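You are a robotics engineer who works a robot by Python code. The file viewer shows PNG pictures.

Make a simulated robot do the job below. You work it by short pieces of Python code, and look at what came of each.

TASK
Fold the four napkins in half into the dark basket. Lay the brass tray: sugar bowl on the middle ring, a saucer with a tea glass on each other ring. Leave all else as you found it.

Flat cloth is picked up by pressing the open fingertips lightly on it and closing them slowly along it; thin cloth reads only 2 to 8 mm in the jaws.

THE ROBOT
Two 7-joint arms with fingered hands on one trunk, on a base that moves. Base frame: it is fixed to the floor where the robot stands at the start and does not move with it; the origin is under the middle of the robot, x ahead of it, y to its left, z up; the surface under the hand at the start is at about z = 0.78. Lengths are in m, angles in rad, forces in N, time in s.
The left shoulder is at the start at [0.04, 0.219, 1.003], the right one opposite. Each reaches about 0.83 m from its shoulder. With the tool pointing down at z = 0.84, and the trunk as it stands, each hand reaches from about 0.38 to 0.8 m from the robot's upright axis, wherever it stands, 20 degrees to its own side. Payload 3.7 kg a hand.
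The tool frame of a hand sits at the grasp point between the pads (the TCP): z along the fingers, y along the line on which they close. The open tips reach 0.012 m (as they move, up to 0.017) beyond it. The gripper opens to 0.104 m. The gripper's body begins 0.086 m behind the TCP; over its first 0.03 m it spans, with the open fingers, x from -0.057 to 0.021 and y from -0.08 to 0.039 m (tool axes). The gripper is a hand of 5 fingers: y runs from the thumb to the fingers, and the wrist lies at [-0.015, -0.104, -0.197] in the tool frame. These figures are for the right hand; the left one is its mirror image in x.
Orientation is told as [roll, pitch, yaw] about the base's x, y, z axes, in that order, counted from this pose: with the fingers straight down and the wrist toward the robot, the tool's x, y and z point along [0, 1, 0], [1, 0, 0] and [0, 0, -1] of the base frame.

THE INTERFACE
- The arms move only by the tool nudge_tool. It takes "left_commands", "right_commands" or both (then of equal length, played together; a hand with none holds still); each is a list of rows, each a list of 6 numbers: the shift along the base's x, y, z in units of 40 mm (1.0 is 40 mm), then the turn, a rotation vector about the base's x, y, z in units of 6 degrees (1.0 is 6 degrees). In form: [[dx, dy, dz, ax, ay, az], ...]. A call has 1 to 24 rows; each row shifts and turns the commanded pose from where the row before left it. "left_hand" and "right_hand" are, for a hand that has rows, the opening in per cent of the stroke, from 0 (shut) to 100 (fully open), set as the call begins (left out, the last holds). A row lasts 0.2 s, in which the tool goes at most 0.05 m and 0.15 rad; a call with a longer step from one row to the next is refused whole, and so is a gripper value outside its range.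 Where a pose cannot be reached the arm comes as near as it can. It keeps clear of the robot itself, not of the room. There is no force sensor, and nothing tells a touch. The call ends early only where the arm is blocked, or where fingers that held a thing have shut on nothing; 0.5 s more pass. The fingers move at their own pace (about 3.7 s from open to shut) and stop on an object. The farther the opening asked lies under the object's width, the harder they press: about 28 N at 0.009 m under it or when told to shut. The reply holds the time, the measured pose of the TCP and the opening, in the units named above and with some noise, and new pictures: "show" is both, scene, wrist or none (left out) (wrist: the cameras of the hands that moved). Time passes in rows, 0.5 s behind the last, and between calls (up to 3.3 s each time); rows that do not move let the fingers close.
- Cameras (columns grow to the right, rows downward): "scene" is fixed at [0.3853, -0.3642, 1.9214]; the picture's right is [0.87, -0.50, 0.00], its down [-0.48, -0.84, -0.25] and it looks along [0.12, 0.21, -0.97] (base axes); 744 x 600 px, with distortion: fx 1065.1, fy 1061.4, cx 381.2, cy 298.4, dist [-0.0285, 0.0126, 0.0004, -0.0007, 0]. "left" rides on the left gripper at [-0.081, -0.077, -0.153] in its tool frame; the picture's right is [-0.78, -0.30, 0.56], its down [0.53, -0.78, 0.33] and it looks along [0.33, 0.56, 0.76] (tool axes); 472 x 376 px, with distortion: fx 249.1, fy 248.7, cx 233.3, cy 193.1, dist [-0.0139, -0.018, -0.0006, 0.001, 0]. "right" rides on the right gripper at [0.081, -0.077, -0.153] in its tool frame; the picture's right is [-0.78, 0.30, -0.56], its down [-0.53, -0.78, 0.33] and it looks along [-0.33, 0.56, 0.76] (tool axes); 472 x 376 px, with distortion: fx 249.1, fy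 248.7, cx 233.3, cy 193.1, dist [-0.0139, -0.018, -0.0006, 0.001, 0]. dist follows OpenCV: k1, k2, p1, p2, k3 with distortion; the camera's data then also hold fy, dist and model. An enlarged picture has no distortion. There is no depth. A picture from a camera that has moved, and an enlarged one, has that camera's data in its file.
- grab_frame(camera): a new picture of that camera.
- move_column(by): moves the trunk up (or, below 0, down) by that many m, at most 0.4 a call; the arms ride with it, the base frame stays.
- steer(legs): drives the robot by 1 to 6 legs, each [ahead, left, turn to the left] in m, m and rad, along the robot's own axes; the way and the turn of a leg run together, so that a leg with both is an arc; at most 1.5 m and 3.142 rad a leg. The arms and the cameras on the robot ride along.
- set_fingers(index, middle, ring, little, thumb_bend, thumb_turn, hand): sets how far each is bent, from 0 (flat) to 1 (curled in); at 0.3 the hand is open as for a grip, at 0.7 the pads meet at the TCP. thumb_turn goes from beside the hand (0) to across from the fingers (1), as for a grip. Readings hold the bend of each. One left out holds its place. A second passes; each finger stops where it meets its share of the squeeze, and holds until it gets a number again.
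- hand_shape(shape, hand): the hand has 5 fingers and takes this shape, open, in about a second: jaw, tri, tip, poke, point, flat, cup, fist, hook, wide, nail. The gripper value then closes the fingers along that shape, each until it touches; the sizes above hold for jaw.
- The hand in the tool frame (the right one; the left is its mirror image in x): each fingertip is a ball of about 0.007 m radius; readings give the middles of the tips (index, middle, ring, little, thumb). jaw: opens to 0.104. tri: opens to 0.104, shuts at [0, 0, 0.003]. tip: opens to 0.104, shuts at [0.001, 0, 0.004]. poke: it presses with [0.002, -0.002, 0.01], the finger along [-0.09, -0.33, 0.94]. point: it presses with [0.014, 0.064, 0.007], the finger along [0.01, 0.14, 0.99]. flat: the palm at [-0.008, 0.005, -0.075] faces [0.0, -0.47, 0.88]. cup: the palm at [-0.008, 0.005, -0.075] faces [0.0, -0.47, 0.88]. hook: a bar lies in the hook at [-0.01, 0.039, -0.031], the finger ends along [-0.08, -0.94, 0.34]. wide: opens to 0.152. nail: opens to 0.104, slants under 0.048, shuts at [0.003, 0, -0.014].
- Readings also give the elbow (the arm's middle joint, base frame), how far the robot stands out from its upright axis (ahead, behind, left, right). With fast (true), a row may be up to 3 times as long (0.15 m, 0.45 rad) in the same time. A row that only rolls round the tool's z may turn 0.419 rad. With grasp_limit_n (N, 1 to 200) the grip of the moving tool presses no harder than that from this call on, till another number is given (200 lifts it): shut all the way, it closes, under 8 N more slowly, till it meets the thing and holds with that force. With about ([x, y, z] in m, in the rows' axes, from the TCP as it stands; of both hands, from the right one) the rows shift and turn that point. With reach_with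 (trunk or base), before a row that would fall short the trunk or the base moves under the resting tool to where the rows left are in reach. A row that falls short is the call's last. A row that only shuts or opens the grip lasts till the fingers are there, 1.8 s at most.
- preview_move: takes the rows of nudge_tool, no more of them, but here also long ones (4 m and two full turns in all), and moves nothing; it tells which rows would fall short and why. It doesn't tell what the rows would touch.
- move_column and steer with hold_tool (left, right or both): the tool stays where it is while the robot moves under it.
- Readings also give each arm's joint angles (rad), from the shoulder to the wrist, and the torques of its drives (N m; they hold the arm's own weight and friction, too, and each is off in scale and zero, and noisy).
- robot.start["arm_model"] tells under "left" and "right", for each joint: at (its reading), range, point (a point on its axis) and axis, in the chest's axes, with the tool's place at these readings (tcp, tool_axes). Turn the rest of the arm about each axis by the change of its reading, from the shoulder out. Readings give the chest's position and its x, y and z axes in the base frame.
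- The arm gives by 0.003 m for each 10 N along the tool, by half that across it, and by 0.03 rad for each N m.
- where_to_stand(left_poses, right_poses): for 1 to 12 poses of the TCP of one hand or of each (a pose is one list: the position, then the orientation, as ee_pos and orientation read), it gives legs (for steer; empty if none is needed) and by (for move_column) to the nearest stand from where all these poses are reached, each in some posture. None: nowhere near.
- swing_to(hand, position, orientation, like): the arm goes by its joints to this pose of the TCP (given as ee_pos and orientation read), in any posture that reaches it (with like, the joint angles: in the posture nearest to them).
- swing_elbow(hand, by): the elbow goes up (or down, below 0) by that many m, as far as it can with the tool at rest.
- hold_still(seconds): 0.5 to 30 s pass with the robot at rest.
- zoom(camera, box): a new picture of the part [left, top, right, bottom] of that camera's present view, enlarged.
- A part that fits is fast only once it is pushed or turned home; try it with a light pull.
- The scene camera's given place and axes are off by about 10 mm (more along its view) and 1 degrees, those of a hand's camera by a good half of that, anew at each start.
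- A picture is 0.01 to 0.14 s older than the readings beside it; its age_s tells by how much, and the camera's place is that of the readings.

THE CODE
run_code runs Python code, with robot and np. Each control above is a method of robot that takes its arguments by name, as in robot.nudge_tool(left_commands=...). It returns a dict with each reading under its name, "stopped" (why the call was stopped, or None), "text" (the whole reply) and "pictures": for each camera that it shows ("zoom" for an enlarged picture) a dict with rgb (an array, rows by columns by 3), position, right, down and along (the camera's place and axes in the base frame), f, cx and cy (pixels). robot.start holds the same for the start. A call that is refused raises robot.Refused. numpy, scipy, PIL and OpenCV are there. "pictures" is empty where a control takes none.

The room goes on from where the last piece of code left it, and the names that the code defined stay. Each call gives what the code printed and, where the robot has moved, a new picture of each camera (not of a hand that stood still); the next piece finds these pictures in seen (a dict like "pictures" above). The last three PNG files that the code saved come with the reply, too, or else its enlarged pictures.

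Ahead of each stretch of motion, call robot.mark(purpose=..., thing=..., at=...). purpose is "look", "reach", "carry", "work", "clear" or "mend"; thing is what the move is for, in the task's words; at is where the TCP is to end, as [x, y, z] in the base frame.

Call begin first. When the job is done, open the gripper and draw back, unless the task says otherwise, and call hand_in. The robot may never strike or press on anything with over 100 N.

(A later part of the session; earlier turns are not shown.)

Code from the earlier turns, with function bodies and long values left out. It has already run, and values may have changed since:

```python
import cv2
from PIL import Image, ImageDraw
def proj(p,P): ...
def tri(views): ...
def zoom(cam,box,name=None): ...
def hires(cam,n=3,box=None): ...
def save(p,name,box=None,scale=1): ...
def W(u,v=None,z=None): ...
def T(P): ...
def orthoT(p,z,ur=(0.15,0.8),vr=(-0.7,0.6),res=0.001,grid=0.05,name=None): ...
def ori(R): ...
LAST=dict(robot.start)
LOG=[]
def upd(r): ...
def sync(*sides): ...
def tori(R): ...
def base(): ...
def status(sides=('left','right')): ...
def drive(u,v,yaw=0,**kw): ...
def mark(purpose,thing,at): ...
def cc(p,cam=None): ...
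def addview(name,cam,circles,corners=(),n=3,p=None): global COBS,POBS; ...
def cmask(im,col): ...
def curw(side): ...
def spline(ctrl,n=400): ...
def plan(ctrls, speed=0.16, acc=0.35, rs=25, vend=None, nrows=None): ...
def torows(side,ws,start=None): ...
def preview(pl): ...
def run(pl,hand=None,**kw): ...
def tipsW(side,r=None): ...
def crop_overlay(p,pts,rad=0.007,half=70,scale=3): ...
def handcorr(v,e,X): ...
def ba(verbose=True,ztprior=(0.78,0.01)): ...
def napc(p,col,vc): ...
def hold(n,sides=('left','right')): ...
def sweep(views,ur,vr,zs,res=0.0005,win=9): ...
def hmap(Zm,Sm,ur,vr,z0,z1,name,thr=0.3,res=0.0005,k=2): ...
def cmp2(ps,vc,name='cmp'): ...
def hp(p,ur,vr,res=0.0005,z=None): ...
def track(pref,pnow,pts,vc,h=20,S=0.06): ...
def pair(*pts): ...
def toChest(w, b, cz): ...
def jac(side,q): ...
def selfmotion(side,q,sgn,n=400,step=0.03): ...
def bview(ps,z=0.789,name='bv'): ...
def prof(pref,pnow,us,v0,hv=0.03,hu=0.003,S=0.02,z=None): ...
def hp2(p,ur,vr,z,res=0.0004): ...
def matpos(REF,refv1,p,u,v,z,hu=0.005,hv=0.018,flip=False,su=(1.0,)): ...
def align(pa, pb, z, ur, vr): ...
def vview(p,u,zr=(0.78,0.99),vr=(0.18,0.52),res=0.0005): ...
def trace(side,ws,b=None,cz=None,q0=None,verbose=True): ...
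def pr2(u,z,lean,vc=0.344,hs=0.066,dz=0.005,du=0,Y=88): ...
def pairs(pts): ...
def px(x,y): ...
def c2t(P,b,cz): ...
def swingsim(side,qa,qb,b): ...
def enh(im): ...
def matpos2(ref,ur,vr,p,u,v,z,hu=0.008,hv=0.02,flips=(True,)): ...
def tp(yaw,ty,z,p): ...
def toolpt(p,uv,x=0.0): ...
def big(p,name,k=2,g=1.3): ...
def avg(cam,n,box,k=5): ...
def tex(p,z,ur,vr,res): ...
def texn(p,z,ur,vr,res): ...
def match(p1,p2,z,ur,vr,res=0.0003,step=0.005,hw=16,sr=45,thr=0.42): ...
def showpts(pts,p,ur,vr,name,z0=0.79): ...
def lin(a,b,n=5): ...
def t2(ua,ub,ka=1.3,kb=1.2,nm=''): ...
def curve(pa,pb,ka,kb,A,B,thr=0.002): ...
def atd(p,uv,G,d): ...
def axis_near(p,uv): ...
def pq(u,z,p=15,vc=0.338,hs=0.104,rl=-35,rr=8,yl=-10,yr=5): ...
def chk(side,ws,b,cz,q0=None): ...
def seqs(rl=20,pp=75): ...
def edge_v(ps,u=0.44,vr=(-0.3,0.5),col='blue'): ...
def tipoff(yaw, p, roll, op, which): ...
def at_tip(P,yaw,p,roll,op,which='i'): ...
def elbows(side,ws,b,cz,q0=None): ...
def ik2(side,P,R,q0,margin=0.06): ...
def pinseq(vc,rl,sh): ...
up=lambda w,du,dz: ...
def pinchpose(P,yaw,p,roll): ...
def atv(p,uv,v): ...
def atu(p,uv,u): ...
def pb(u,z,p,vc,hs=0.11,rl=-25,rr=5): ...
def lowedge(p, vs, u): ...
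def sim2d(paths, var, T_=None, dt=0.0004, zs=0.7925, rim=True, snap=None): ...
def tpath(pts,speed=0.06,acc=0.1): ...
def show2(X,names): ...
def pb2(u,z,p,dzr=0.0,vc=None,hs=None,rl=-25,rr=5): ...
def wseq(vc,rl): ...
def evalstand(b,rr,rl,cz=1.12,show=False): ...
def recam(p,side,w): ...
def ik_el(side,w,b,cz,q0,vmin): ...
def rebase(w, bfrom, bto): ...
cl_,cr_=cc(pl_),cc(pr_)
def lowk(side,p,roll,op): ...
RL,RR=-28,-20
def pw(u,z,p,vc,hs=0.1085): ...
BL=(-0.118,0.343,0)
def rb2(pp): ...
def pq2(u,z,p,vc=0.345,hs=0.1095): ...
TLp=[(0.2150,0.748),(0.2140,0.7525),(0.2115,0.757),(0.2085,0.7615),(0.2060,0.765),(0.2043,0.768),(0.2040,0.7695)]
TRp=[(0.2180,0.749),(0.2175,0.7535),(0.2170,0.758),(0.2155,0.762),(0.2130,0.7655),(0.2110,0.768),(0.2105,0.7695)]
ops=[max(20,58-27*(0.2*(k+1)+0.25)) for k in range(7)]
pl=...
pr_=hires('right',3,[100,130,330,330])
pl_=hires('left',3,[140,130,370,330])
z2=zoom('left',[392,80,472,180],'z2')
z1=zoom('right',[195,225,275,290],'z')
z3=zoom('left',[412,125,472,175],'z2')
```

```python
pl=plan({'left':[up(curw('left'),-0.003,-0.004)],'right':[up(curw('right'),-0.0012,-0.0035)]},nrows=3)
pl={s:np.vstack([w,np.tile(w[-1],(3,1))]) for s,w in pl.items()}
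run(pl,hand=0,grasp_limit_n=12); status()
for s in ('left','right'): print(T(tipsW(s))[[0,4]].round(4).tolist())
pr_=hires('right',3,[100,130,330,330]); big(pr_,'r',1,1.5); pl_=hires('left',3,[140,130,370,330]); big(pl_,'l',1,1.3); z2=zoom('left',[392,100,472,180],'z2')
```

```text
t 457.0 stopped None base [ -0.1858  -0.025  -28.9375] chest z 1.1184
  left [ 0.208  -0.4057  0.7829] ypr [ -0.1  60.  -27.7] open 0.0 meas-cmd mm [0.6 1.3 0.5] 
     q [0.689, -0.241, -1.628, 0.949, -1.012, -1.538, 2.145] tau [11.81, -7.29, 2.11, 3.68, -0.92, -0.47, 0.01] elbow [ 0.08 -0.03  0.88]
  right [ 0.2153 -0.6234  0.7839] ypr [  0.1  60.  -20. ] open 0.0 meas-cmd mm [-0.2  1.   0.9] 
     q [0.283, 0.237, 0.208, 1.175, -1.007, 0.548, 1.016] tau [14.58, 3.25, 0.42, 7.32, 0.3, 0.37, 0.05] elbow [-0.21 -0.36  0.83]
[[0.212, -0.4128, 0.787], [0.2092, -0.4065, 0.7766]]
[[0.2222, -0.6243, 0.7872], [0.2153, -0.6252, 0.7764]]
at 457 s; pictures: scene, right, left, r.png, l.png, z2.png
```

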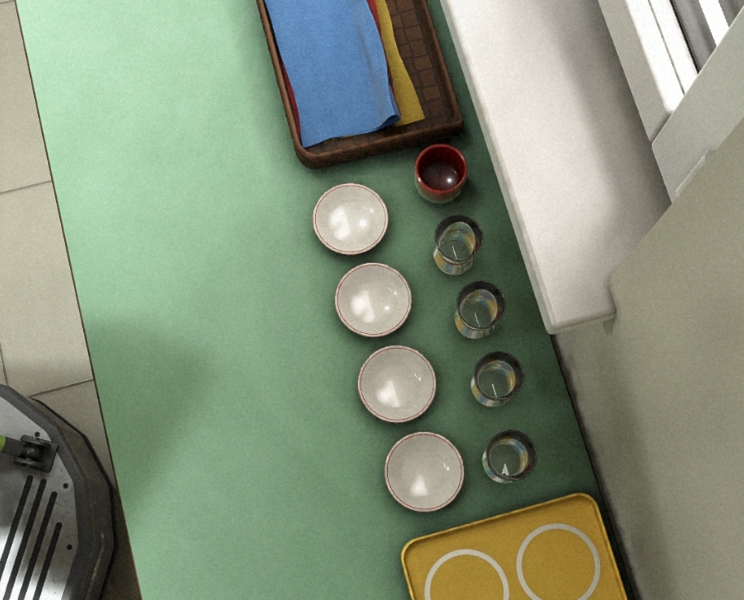

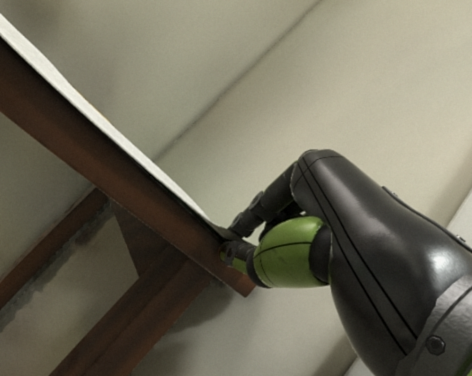

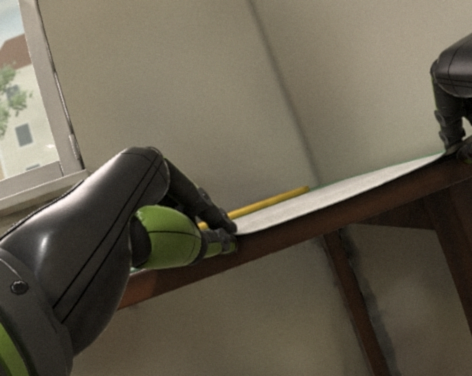

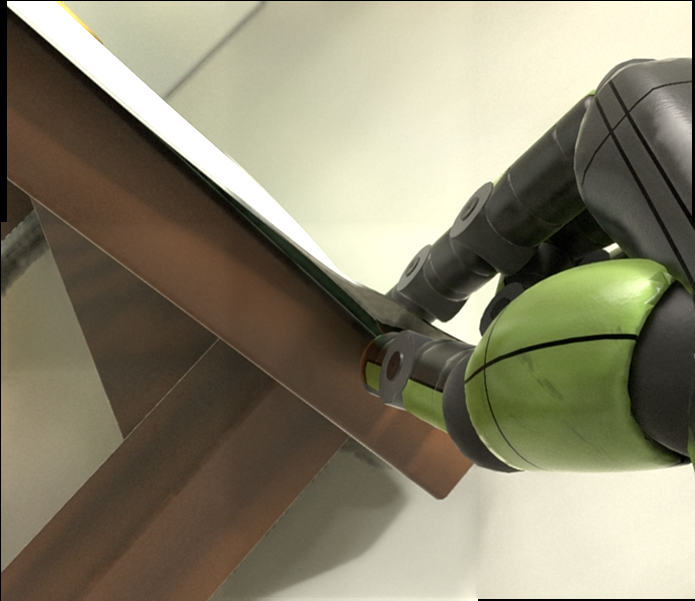

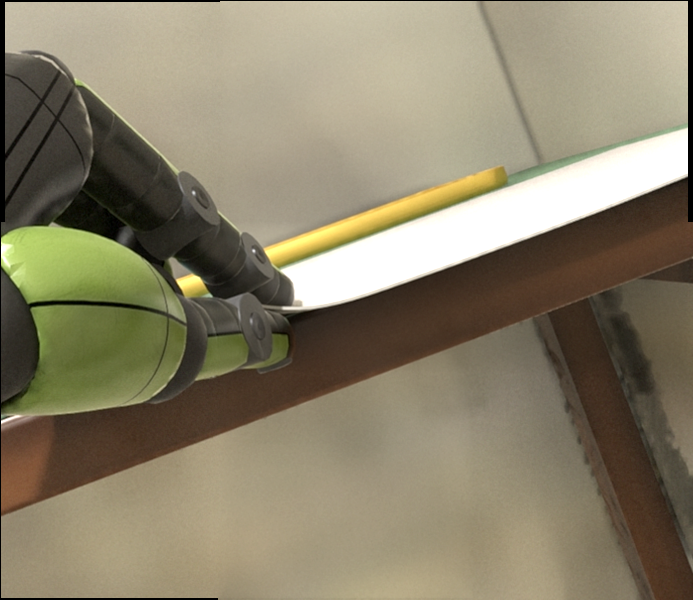

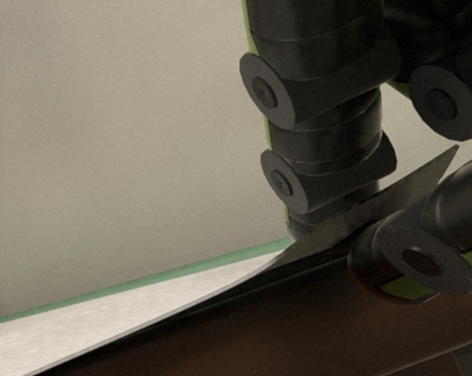

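```python
print(np.array(LAST['left_fingertips'])[[0,4]],LAST['left_bend']); print(np.array(LAST['right_fingertips'])[[0,4]],LAST['right_bend'])
z1=zoom('left',[185,205,265,270]); big(z1,'z',2,1.8)
for r_ in LOG[-14:]: print(r_['time'],np.array(r_['left_fingertips'])[[0,4]].tolist() if 'left_fingertips' in r_ else None)
```

```text
[[-0.0057  0.0056  0.0046]
 [ 0.0012 -0.0049  0.0041]] [0.66, 0.95, 0.97, 0.98, 0.7, 1.0]
[[ 0.0006  0.0063  0.0044]
 [-0.0004 -0.0065  0.0041]] [0.65, 0.95, 0.97, 0.98, 0.7, 1.0]
422.1 [[0.0001, 0.0063, 0.0046], [0.0, -0.0068, 0.0037]]
424.6 [[0.0001, 0.0063, 0.0046], [0.0, -0.0068, 0.0037]]
428.9 [[0.0001, 0.0063, 0.0046], [0.0, -0.0068, 0.0037]]
432.3 [[0.0001, 0.0063, 0.0046], [0.0, -0.0068, 0.0037]]
434.7 [[0.0001, 0.0063, 0.0046], [0.0, -0.0068, 0.0037]]
435.8 [[0.0001, 0.0063, 0.0046], [0.0, -0.0068, 0.0037]]
438.8 [[0.0001, 0.0196, 0.0041], [-0.0005, -0.0211, 0.0029]]
442.4 [[0.0, 0.0369, 0.0032], [0.0008, -0.0379, 0.0035]]
447.9 [[0.0, 0.0369, 0.0032], [0.0008, -0.0379, 0.0035]]
448.9 [[0.0, 0.0369, 0.0032], [0.0008, -0.0379, 0.0035]]
451.6 [[0.0, 0.0381, 0.0043], [0.0008, -0.0379, 0.0035]]
453.5 [[0.0, 0.0372, 0.0038], [0.0008, -0.0379, 0.0035]]
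455.3 [[-0.0002, 0.0172, 0.0037], [-0.0002, -0.0181, 0.0036]]
457.0 [[-0.0057, 0.0056, 0.0046], [0.0012, -0.0049, 0.0041]]
at 457 s; pictures: z.png
```

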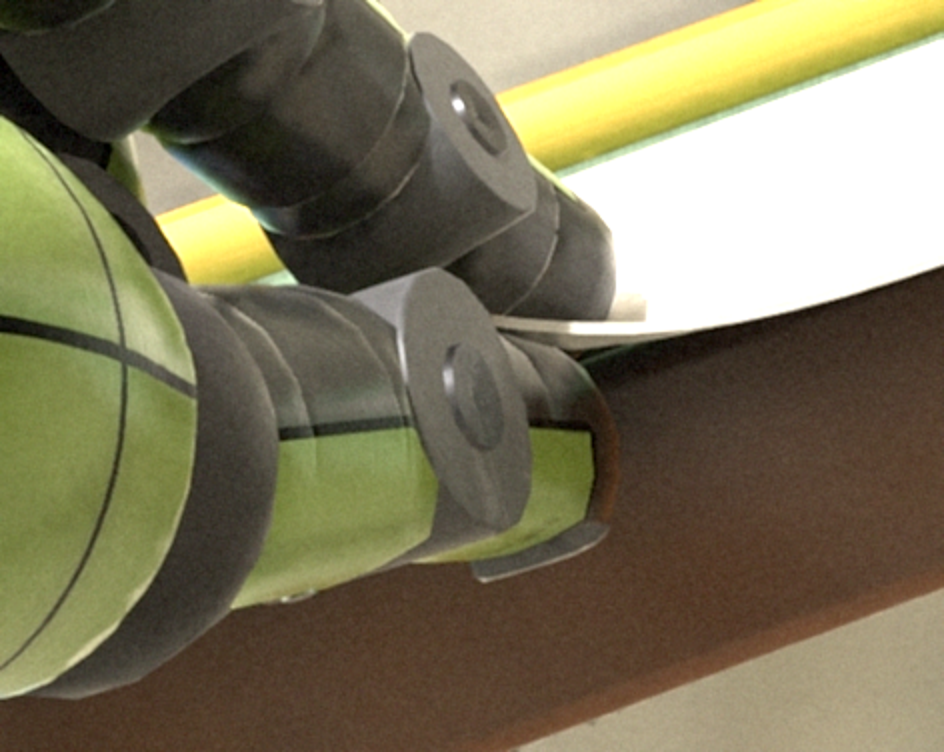

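```python
upd(robot.hold_still(seconds=0.5)); print(LAST['time'],np.array(LAST['left_fingertips'])[[0,4]],np.array(LAST['right_fingertips'])[[0,4]])
z1=zoom('left',[165,195,265,275]); big(z1,'z',2,2.2)
```

```text
457.7 [[-0.0025  0.0059  0.005 ]
 [ 0.0033 -0.0038  0.0046]] [[ 0.0006  0.0063  0.0044]
 [-0.0004 -0.0065  0.0041]]
at 458 s; pictures: scene, z.png
```

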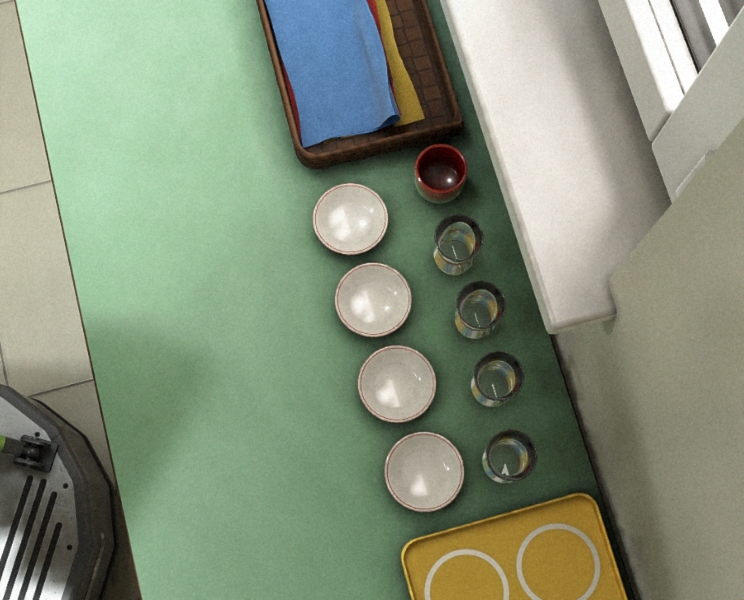

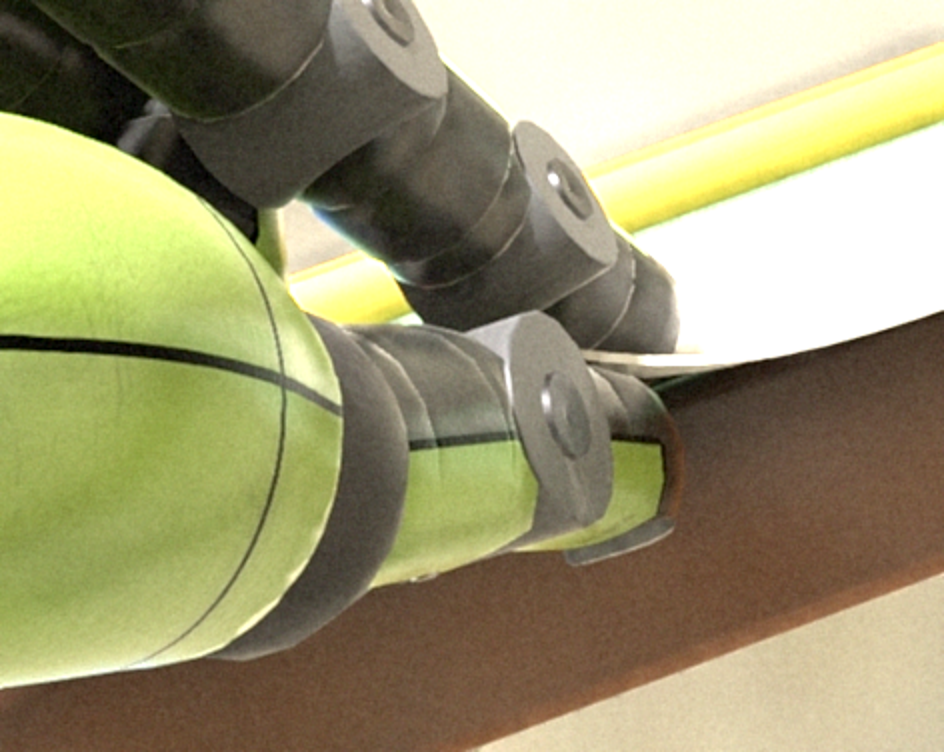

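```python
mark('carry','white napkin',(0.45,0.235,1.067))
vcw=-0.5165
pl=plan(pairs([pw(0.213,0.83,56,vcw,0.1075),pw(0.24,0.91,44,vcw+0.005,0.1075)]),speed=0.1,acc=0.2)
r=preview(pl)
if 'every row' in r['text']:
    run(pl); status(); print(np.array(LAST['left_fingertips'])[[0,4]],np.array(LAST['right_fingertips'])[[0,4]])
    pr_=hires('right',2); save(pr_,'r'); pl_=hires('left',2); save(pl_,'l')
```

```text
preview rows 9 : every row is in reach
left fingertips at the last pose, as now bent (base frame): [[0.137, -0.454, 0.912], [0.107, -0.407, 0.941], [0.109, -0.39, 0.938], [0.113, -0.377, 0.937], [0.132, -0.448, 0.904]]
right fingertips at the last pose, as now bent (base frame): [[0.085, -0.662, 0.911], [0.04, -0.637, 0.947], [0.026, -0.647, 0.955], [0.017, -0.655, 0.961], [0.074, -0.66, 0.903]]
t 460.6 stopped None base [ -0.1858  -0.025  -28.9375] chest z 1.1185
  left [ 0.2401 -0.4016  0.9098] ypr [  0.1  44.1 -27.8] open 0.0 meas-cmd mm [ 0.1  0.4 -0.2] 
     q [0.997, -0.079, -1.492, 1.499, -0.501, -1.663, 1.854] tau [13.65, -4.77, 4.5, 3.2, -1.06, -0.15, -0.03] elbow [ 0.16 -0.03  0.95]
  right [ 0.241  -0.6181  0.9106] ypr [ -0.1  44.  -20.2] open 0.0 meas-cmd mm [1.  0.9 0.6] 
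     q [1.016, 1.051, -1.262, 1.593, -0.426, -0.3, 1.511] tau [18.02, 2.99, 6.93, 2.43, -0.28, -0.22, 0.06] elbow [-0.25 -0.55  1.03]
[[-0.0025  0.0059  0.005 ]
 [ 0.0028 -0.0045  0.0034]] [[ 0.0006  0.0063  0.0044]
 [-0.0011 -0.0058  0.0034]]
at 461 s; pictures: scene, right, left, r.png, l.png
```

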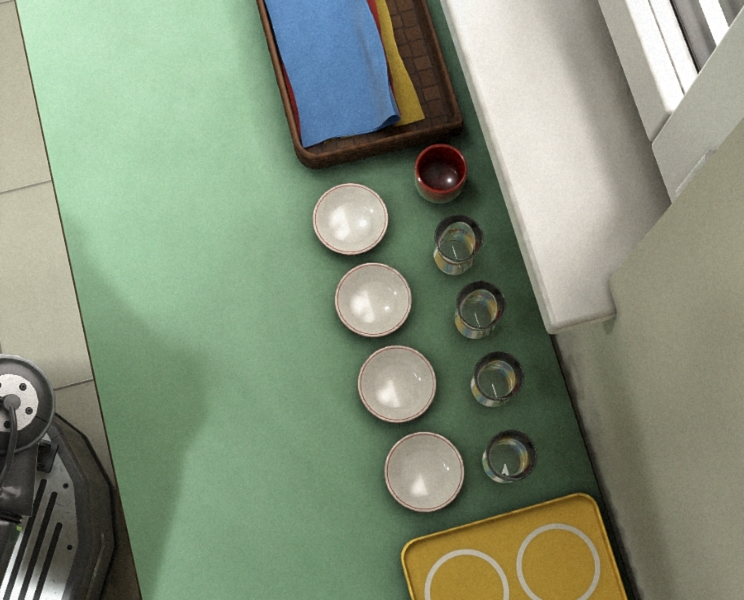

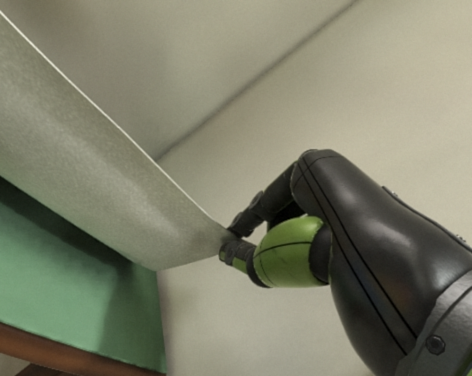

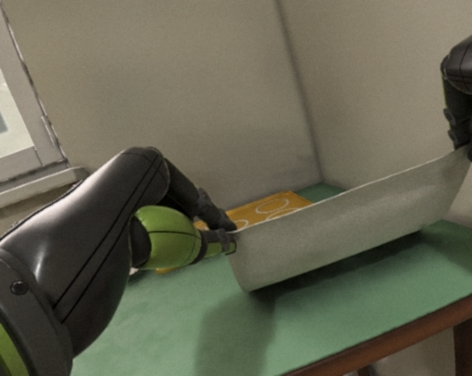

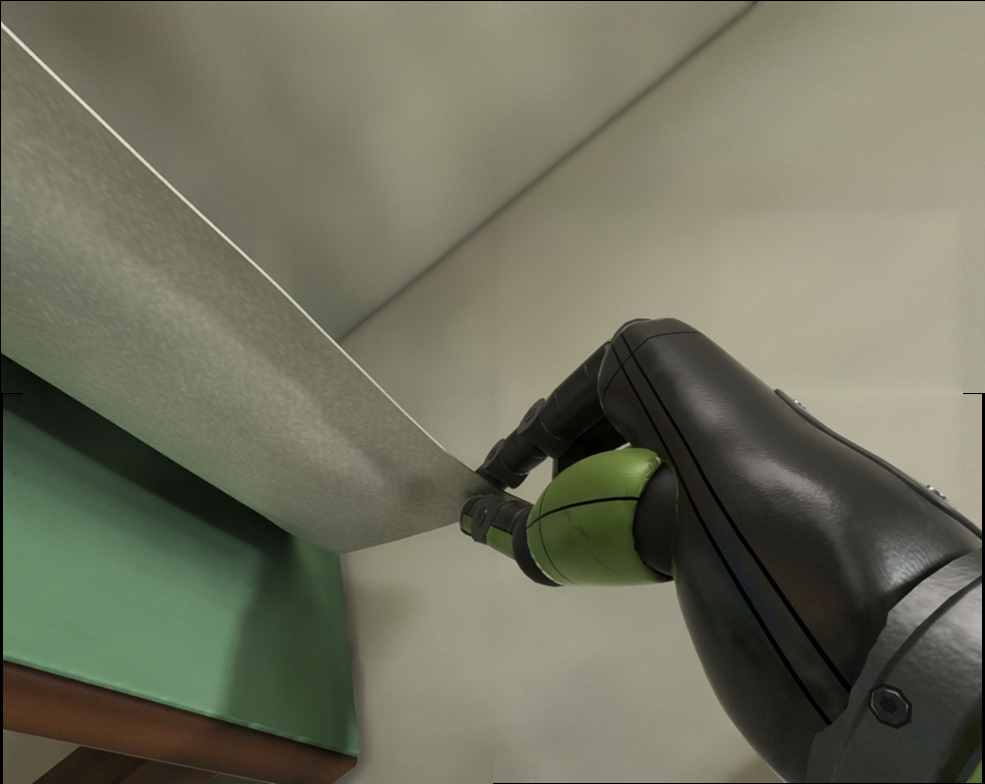

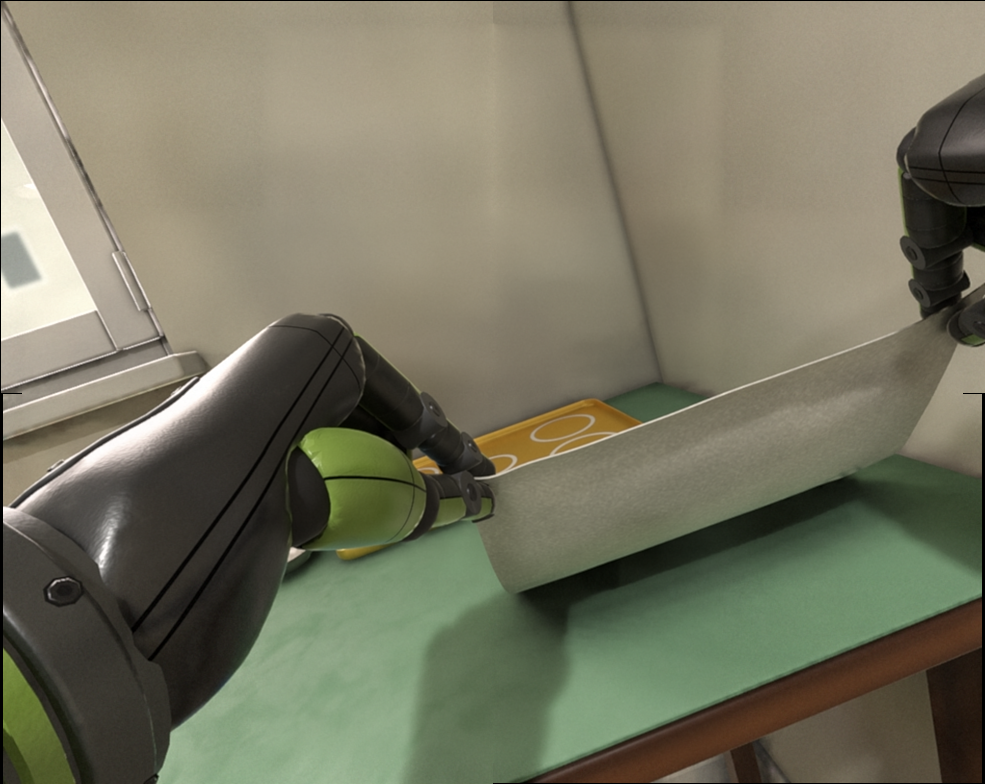

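```python
HS=0.1078
hang=rb2(pq2(0.452,1.070,15,0.345,HS))
def rot2(u,vc,z,p,yaw,hs):
    d=np.array([-np.sin(np.radians(yaw)),np.cos(np.radians(yaw))])
    return (u+d[0]*(hs+0.002),vc+d[1]*(hs+0.002),z,yaw,p,RL),(u-d[0]*hs,vc-d[1]*hs,z,yaw,p,RR)
pl=plan(pairs([rot2(0.275,-0.50,0.99,30,0,HS),rot2(0.305,-0.46,1.072,20,-6,HS),rot2(0.315,-0.38,1.072,16,-18,HS),hang]),speed=0.12,acc=0.2,vend=(0.06,0.03))
print(np.linalg.norm(pl['left'][:,:3]-pl['right'][:,:3],axis=1).round(4))
for s in pl: o_=elbows(s,pl[s][::2],base(),1.12); print(s,o_[1][:,1].min().round(3),round(o_[2],4),min(o_[3]))
r=preview(pl)
if 'every row' in r['text']:
    r=run(pl); status(); print(np.array(LAST['left_fingertips'])[[0,4]],np.array(LAST['right_fingertips'])[[0,4]],LAST['stands out'])
    pr_=hires('right',2); save(pr_,'r'); pl_=hires('left',2); save(pl_,'l')
```

```text
[0.217  0.2171 0.2172 0.2173 0.2173 0.2173 0.2173 0.2172 0.217  0.2166 0.2164 0.2163 0.2161 0.2161 0.2163 0.2166 0.217  0.2174 0.2176]
left -0.024 0.0 0.3
right -0.548 0.0 0.3
preview rows 19 : every row is in reach
left fingertips at the last pose, as now bent (base frame): [[0.307, -0.295, 1.068], [0.318, -0.252, 1.115], [0.329, -0.238, 1.114], [0.337, -0.228, 1.111], [0.302, -0.285, 1.064]]
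right fingertips at the last pose, as now bent (base frame): [[0.16, -0.452, 1.067], [0.151, -0.425, 1.126], [0.138, -0.432, 1.136], [0.129, -0.436, 1.145], [0.15, -0.444, 1.065]]
t 465.7 stopped None base [ -0.1858  -0.025  -28.9375] chest z 1.1183
  left [ 0.3669 -0.2024  1.0704] ypr [-28.9  14.8 -28.2] open 0.0 meas-cmd mm [-0.2  0.5  0.4] 
     q [1.1, 0.625, -0.6, 1.887, 0.89, -1.377, 0.956] tau [15.02, 2.28, 4.86, 2.06, -0.24, 0.7, 0.02] elbow [0.25 0.18 1.01]
  right [ 0.2622 -0.3929  1.0702] ypr [-28.8  15.1 -20.2] open 0.0 meas-cmd mm [0.4 0.4 0.2] 
     q [2.218, 0.323, -2.033, 1.726, 1.164, -1.37, 1.349] tau [19.9, 0.41, 4.83, -3.8, -0.97, -0.15, 0.05] elbow [-0.08 -0.44  1.3 ]
[[-0.0025  0.0059  0.005 ]
 [ 0.0028 -0.0045  0.0034]] [[ 0.0006  0.0063  0.0044]
 [-0.0011 -0.0058  0.0034]] [0.6, 0.37, 0.48, 0.37]
at 466 s; pictures: scene, right, left, r.png, l.png
```

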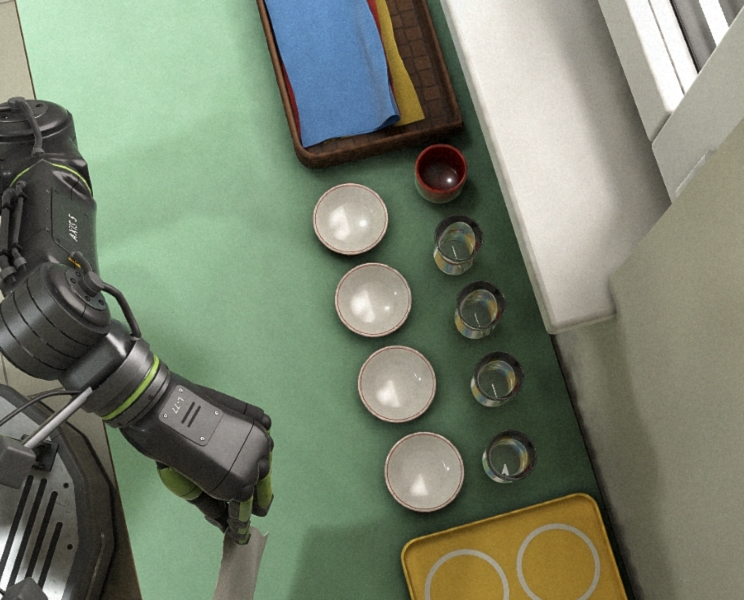

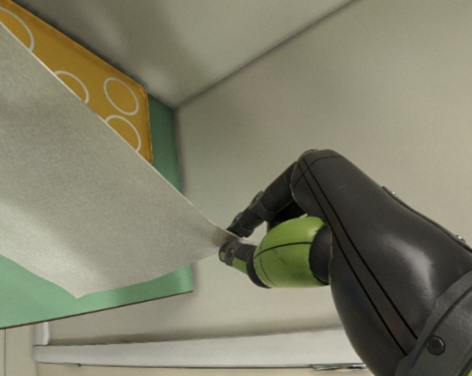

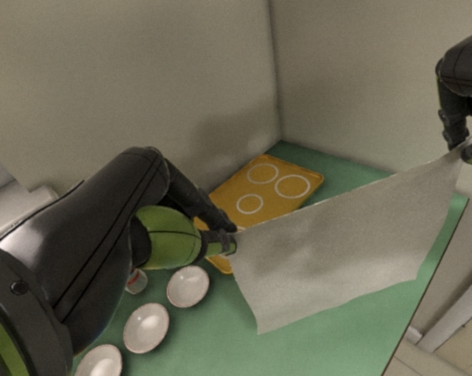

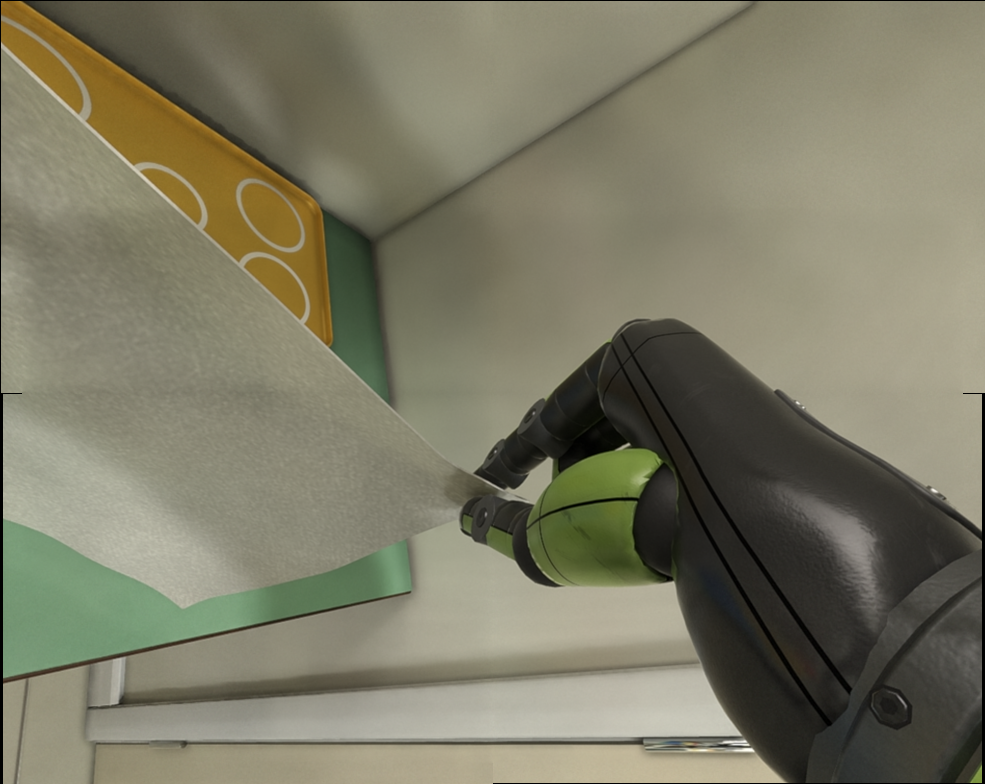

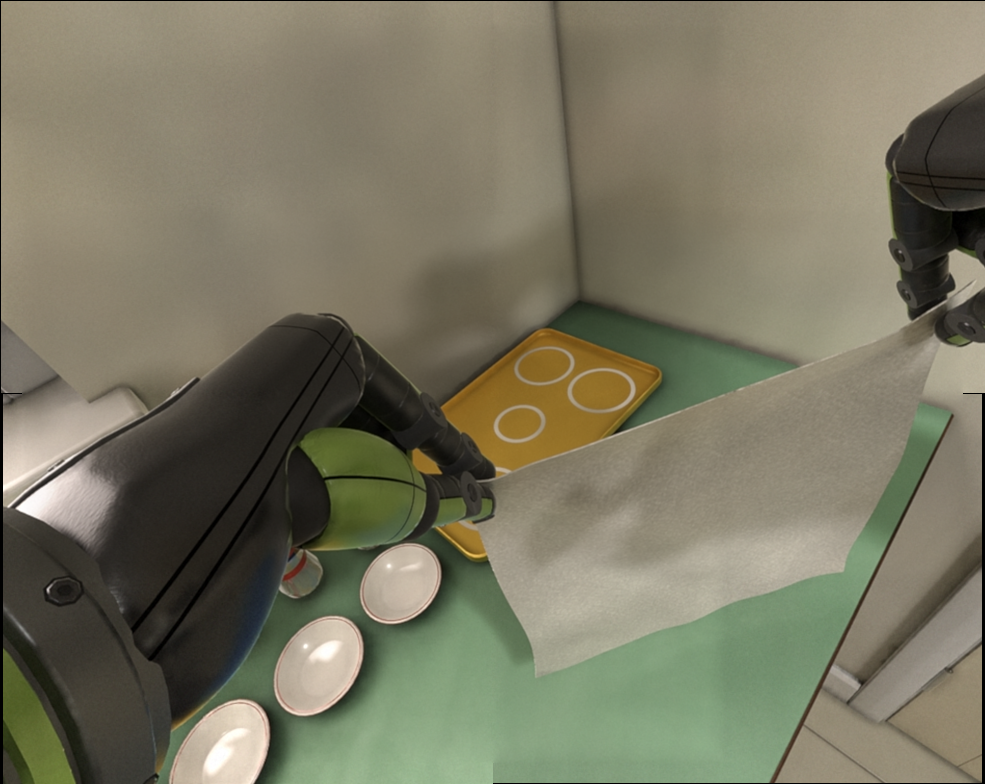

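```python
r=drive(*BL); print(r['stopped']); status(); print(np.array(LAST['left_fingertips'])[[0,4]],np.array(LAST['right_fingertips'])[[0,4]])
pr_=hires('right',2); pl_=hires('left',2); ps=hires('scene',2); pr_=hires('right',2); save(pr_,'r'); pl_=hires('left',2); save(pl_,'l')
ps=hires('scene',5,[200,0,440,180]); big(ps,'z',1.0,1.2)
```

```text
leg [-0.0266  0.3772  0.5051]
None
t 469.0 stopped None base [-0.1183  0.3383 -0.0604] chest z 1.1181
  left [0.4513 0.4562 1.0704] ypr [  0.1  14.8 -28.2] open 0.0 meas-cmd mm [0. 0. 0.] 
     q [1.1, 0.625, -0.6, 1.887, 0.892, -1.377, 0.955] tau [14.95, 1.73, 4.73, 1.68, -0.36, 0.8, -0.07] elbow [0.17 0.73 1.01]
  right [0.451  0.2389 1.0701] ypr [  0.1  15.  -20.3] open 0.0 meas-cmd mm [0. 0. 0.] 
     q [2.218, 0.323, -2.032, 1.728, 1.164, -1.37, 1.351] tau [19.47, 0.03, 4.65, -4.11, -0.99, -0.15, 0.02] elbow [0.17 0.04 1.3 ]
[[-0.0025  0.0059  0.005 ]
 [ 0.0028 -0.0045  0.0034]] [[ 0.0006  0.0063  0.0044]
 [-0.0011 -0.0058  0.0034]]
at 469 s; pictures: scene, right, left, r.png, l.png, z.png
```

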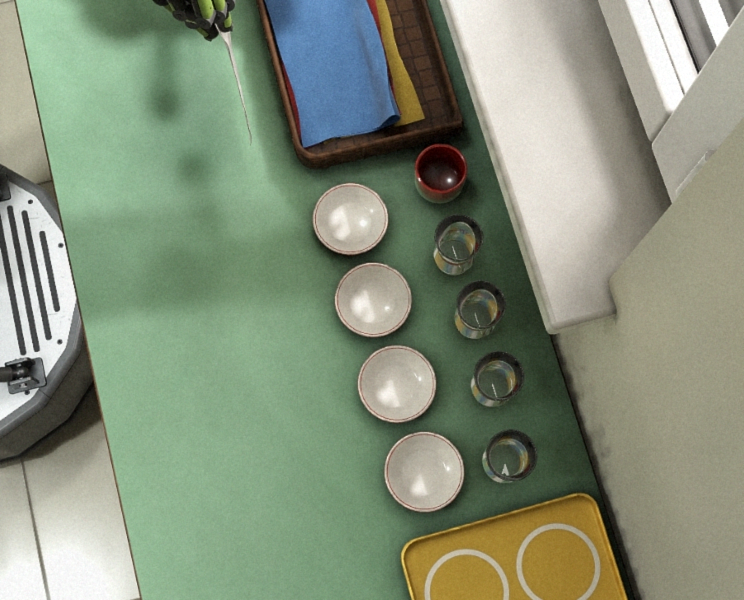

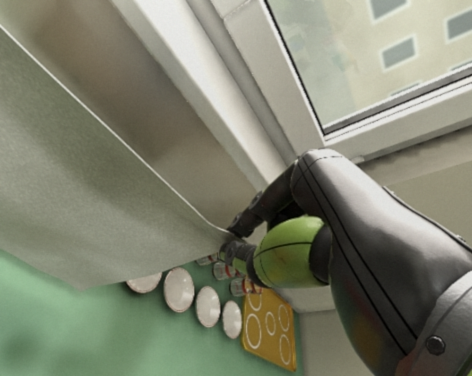

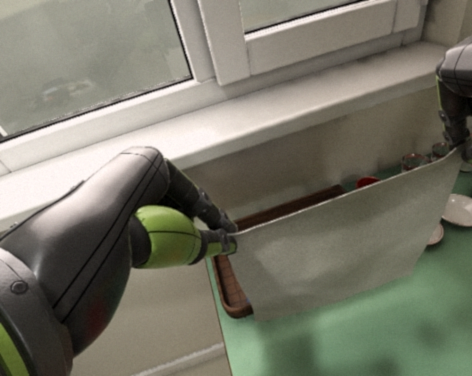

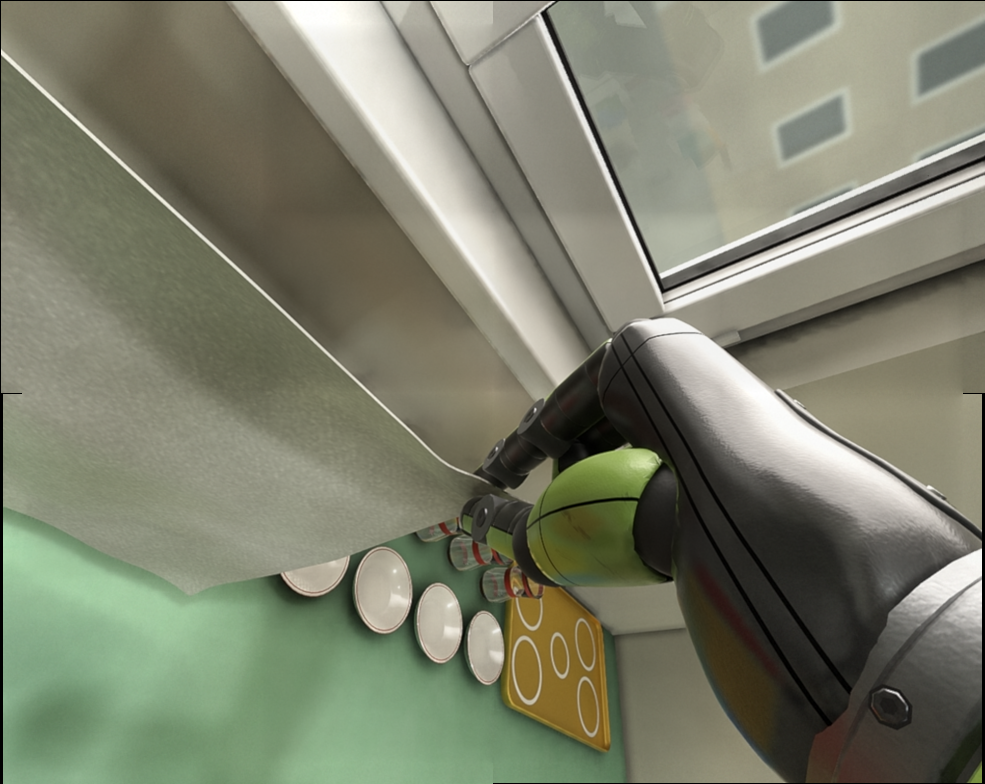

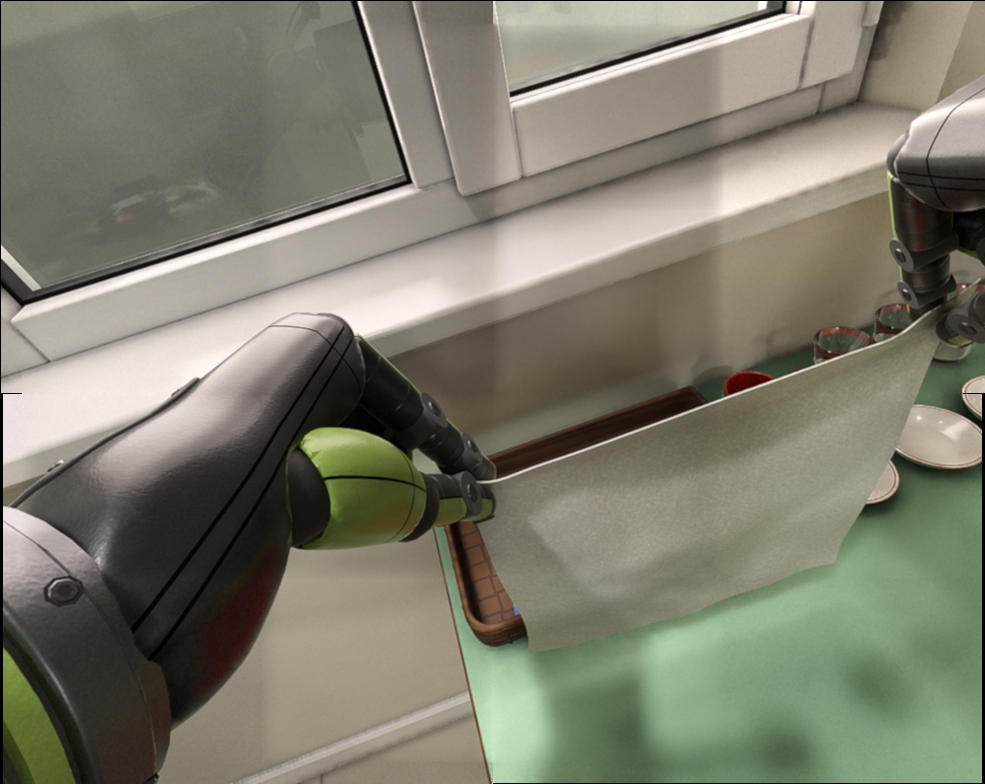

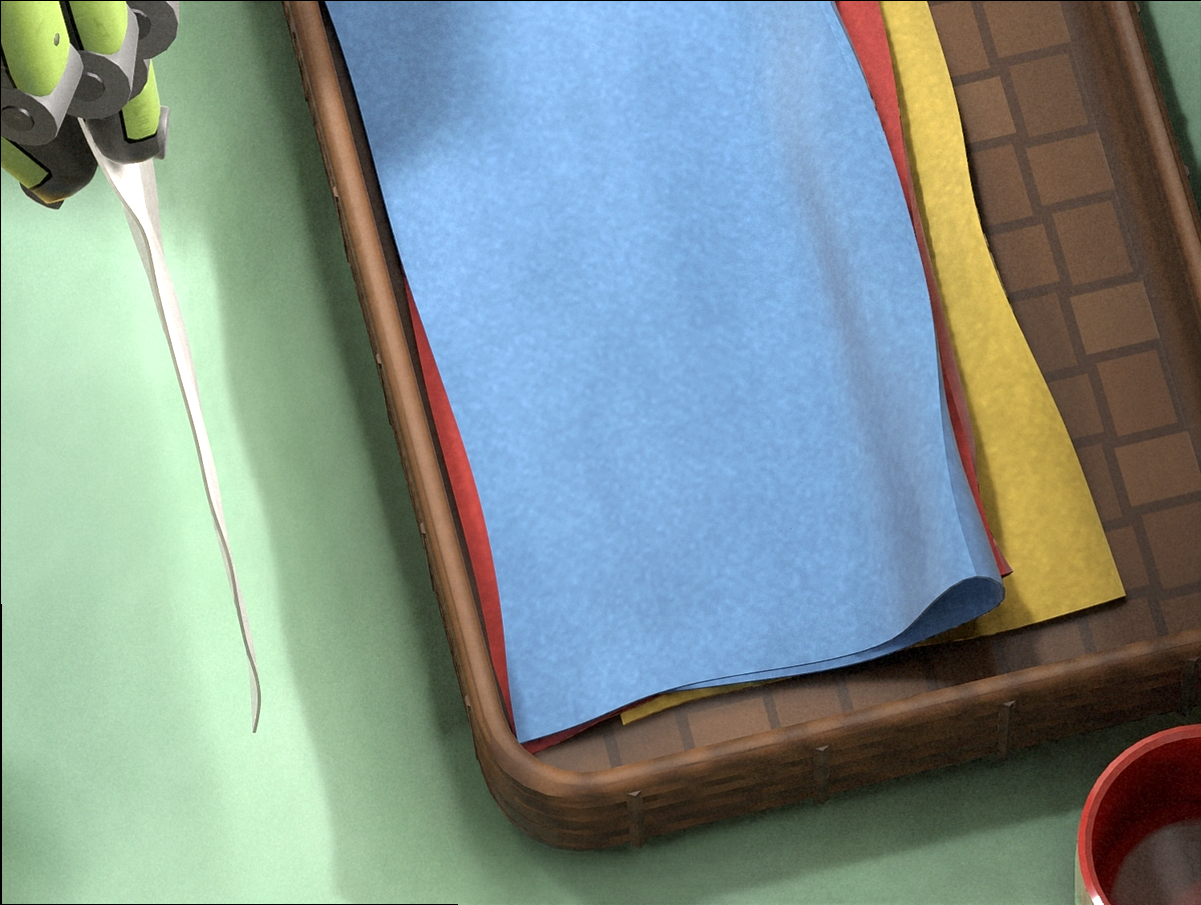

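```python
X,res=tri([(cc(pr_),(190,595)),(cc(pl_),(834,563))]); print('RB',T(X),res)
X,res=tri([(cc(pr_),(190,595)),(cc(ps),(254,733))]); print('RB scene',T(X),res)
for u in (0.452,0.456,0.46): print('LB',atu(pl_,(531,651),u))
def lowedge2(p,vs,u):
    out=[]; c_=cc(p); zs=np.arange(0.90,0.78,-0.0004)
    for v in vs:
        uv=proj(c_,W(np.c_[np.full(len(zs),u),np.full(len(zs),v),zs])).astype(np.float32)
        px=cv2.remap(cv2.GaussianBlur(p['rgb'],(0,0),1),uv[:,:1],uv[:,1:],cv2.INTER_LINEAR)[:,0].astype(float)
        m_=(px[:,1]<px[:,0]*1.2)&(px.sum(1)>30); out.append(zs[np.argmin(m_)] if m_[0] else np.nan)
    return np.round(out,4)
vs=np.arange(0.23,0.465,0.02)
for u in (0.452,): print(u,'R',lowedge2(pr_,vs,u),'\n   L',lowedge2(pl_,vs,u))
```

```text
RB [0.4438 0.2309 0.8592] [np.float64(0.00018917333287483772), np.float64(0.00018917333287489724)]
RB scene [0.4537 0.2161 0.8269] [np.float64(0.00023037450828711621), np.float64(0.00023037450828708984)]
LB [0.452  0.4577 0.8872]
LB [0.456  0.4578 0.8766]
LB [0.46   0.458  0.8661]
0.452 R [0.8352 0.8412 0.8388 0.8412 0.8452 0.8456    nan    nan    nan    nan    nan    nan] 
   L [0.8364 0.8396 0.834  0.8392 0.844  0.8332 0.8432 0.8528 0.8564 0.8616 0.8668 0.8768]
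at 469 s; pictures: none, as the robot has not moved
```

```python
def tnow(): return robot.grab_frame(camera='scene').get('time')
for k in range(3):
    a_=zoom('left',[230,260,440,350]); b_=zoom('right',[0,230,150,330]); a_['cam']='left'; b_['cam']='right'
    print(tnow(),lowedge2(a_,np.arange(0.25,0.46,0.04),0.452),lowedge2(b_,np.arange(0.23,0.32,0.04),0.452))
pr_=hires('right',2); save(pr_,'r'); pl_=hires('left',2); save(pl_,'l')
```

```text
None [0.84   0.8404 0.8384 0.8528 0.8588 0.8772] [0.836  0.8392 0.8456]
None [0.8384 0.84   0.8416 0.8524 0.8604 0.8784] [0.836  0.8396 0.8456]
None [0.8376 0.8412 0.84   0.8528 0.8596 0.878 ] [0.836  0.8388 0.8456]
at 469 s; pictures: r.png, l.png
```

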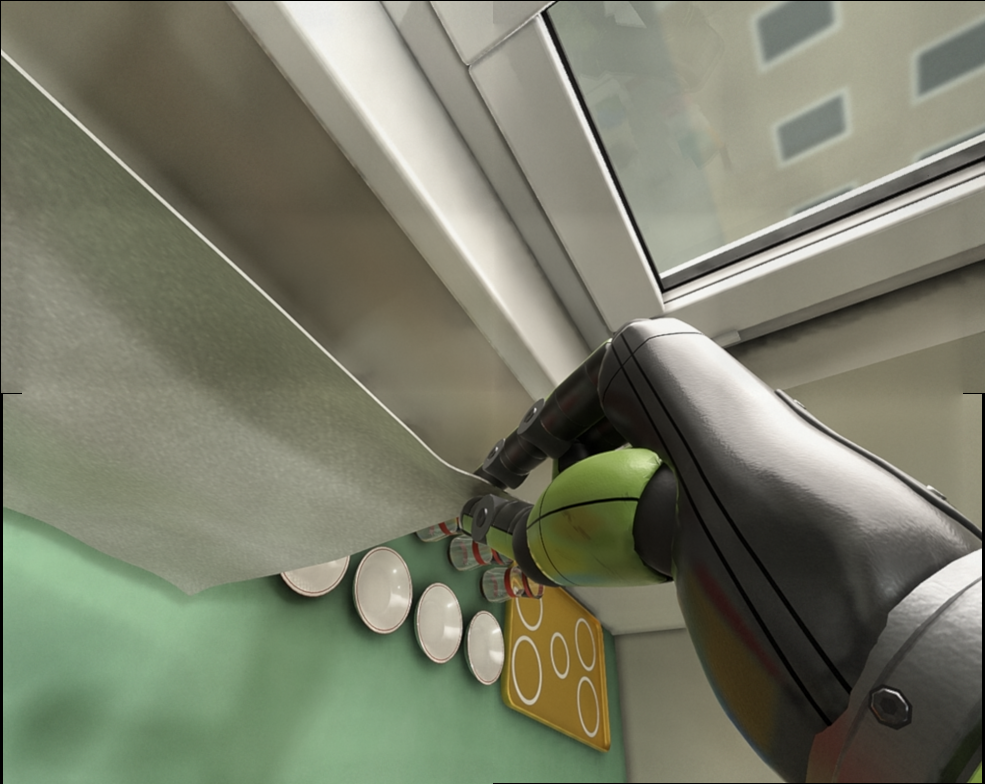

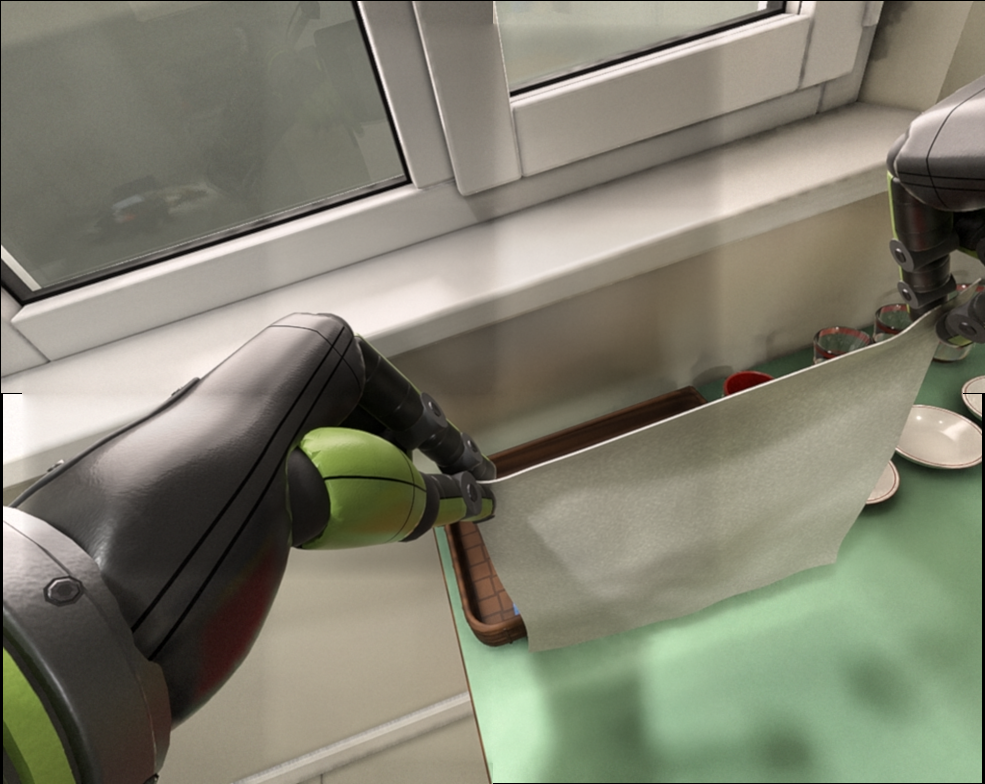

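```python
for nm,c_ in (('L',cl_),('R',cr_)):
    im=orthoT(c_,0.781,(0.20,0.51),(-0.68,-0.36),0.0005,0).astype(float); m_=(abs(im[...,1]-im[...,0])<0.13*im[...,0])&(im[...,2]>0.7*im[...,0])&(im.sum(2)>200)
    m_=cv2.morphologyEx(m_.astype(np.uint8),cv2.MORPH_OPEN,np.ones((5,5)))
    us=0.51-np.arange(im.shape[0])*0.0005
    print(nm,[(round(v,3),round(us[m_[:,int((-0.36-v)/0.0005)]>0].max(),4),round(us[m_[:,int((-0.36-v)/0.0005)]>0].min(),4)) for v in np.arange(-0.405,-0.64,-0.025) if m_[:,int((-0.36-v)/0.0005)].any()])
a_=orthoT(cl_,0.781,(0.20,0.51),(-0.68,-0.36),0.0005,0.025); b_=orthoT(cr_,0.781,(0.20,0.51),(-0.68,-0.36),0.0005,0.025)
Image.fromarray(np.hstack([a_,b_])).save('o.png')
```

```text
L [(np.float64(-0.405), np.float64(0.483), np.float64(0.2315)), (np.float64(-0.43), np.float64(0.483), np.float64(0.2005)), (np.float64(-0.455), np.float64(0.484), np.float64(0.2005)), (np.float64(-0.48), np.float64(0.486), np.float64(0.236)), (np.float64(-0.505), np.float64(0.4885), np.float64(0.234)), (np.float64(-0.53), np.float64(0.4885), np.float64(0.2335)), (np.float64(-0.555), np.float64(0.4865), np.float64(0.234)), (np.float64(-0.58), np.float64(0.4825), np.float64(0.233)), (np.float64(-0.605), np.float64(0.479), np.float64(0.2005)), (np.float64(-0.63), np.float64(0.4785), np.float64(0.2265))]
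R [(np.float64(-0.405), np.float64(0.49), np.float64(0.303)), (np.float64(-0.43), np.float64(0.49), np.float64(0.2605)), (np.float64(-0.455), np.float64(0.491), np.float64(0.2425)), (np.float64(-0.48), np.float64(0.4935), np.float64(0.241)), (np.float64(-0.505), np.float64(0.496), np.float64(0.2005)), (np.float64(-0.53), np.float64(0.495), np.float64(0.2005)), (np.float64(-0.555), np.float64(0.492), np.float64(0.24)), (np.float64(-0.58), np.float64(0.4875), np.float64(0.2385)), (np.float64(-0.605), np.float64(0.485), np.float64(0.2005)), (np.float64(-0.63), np.float64(0.485), np.float64(0.2005))]
at 469 s; pictures: o.png
```

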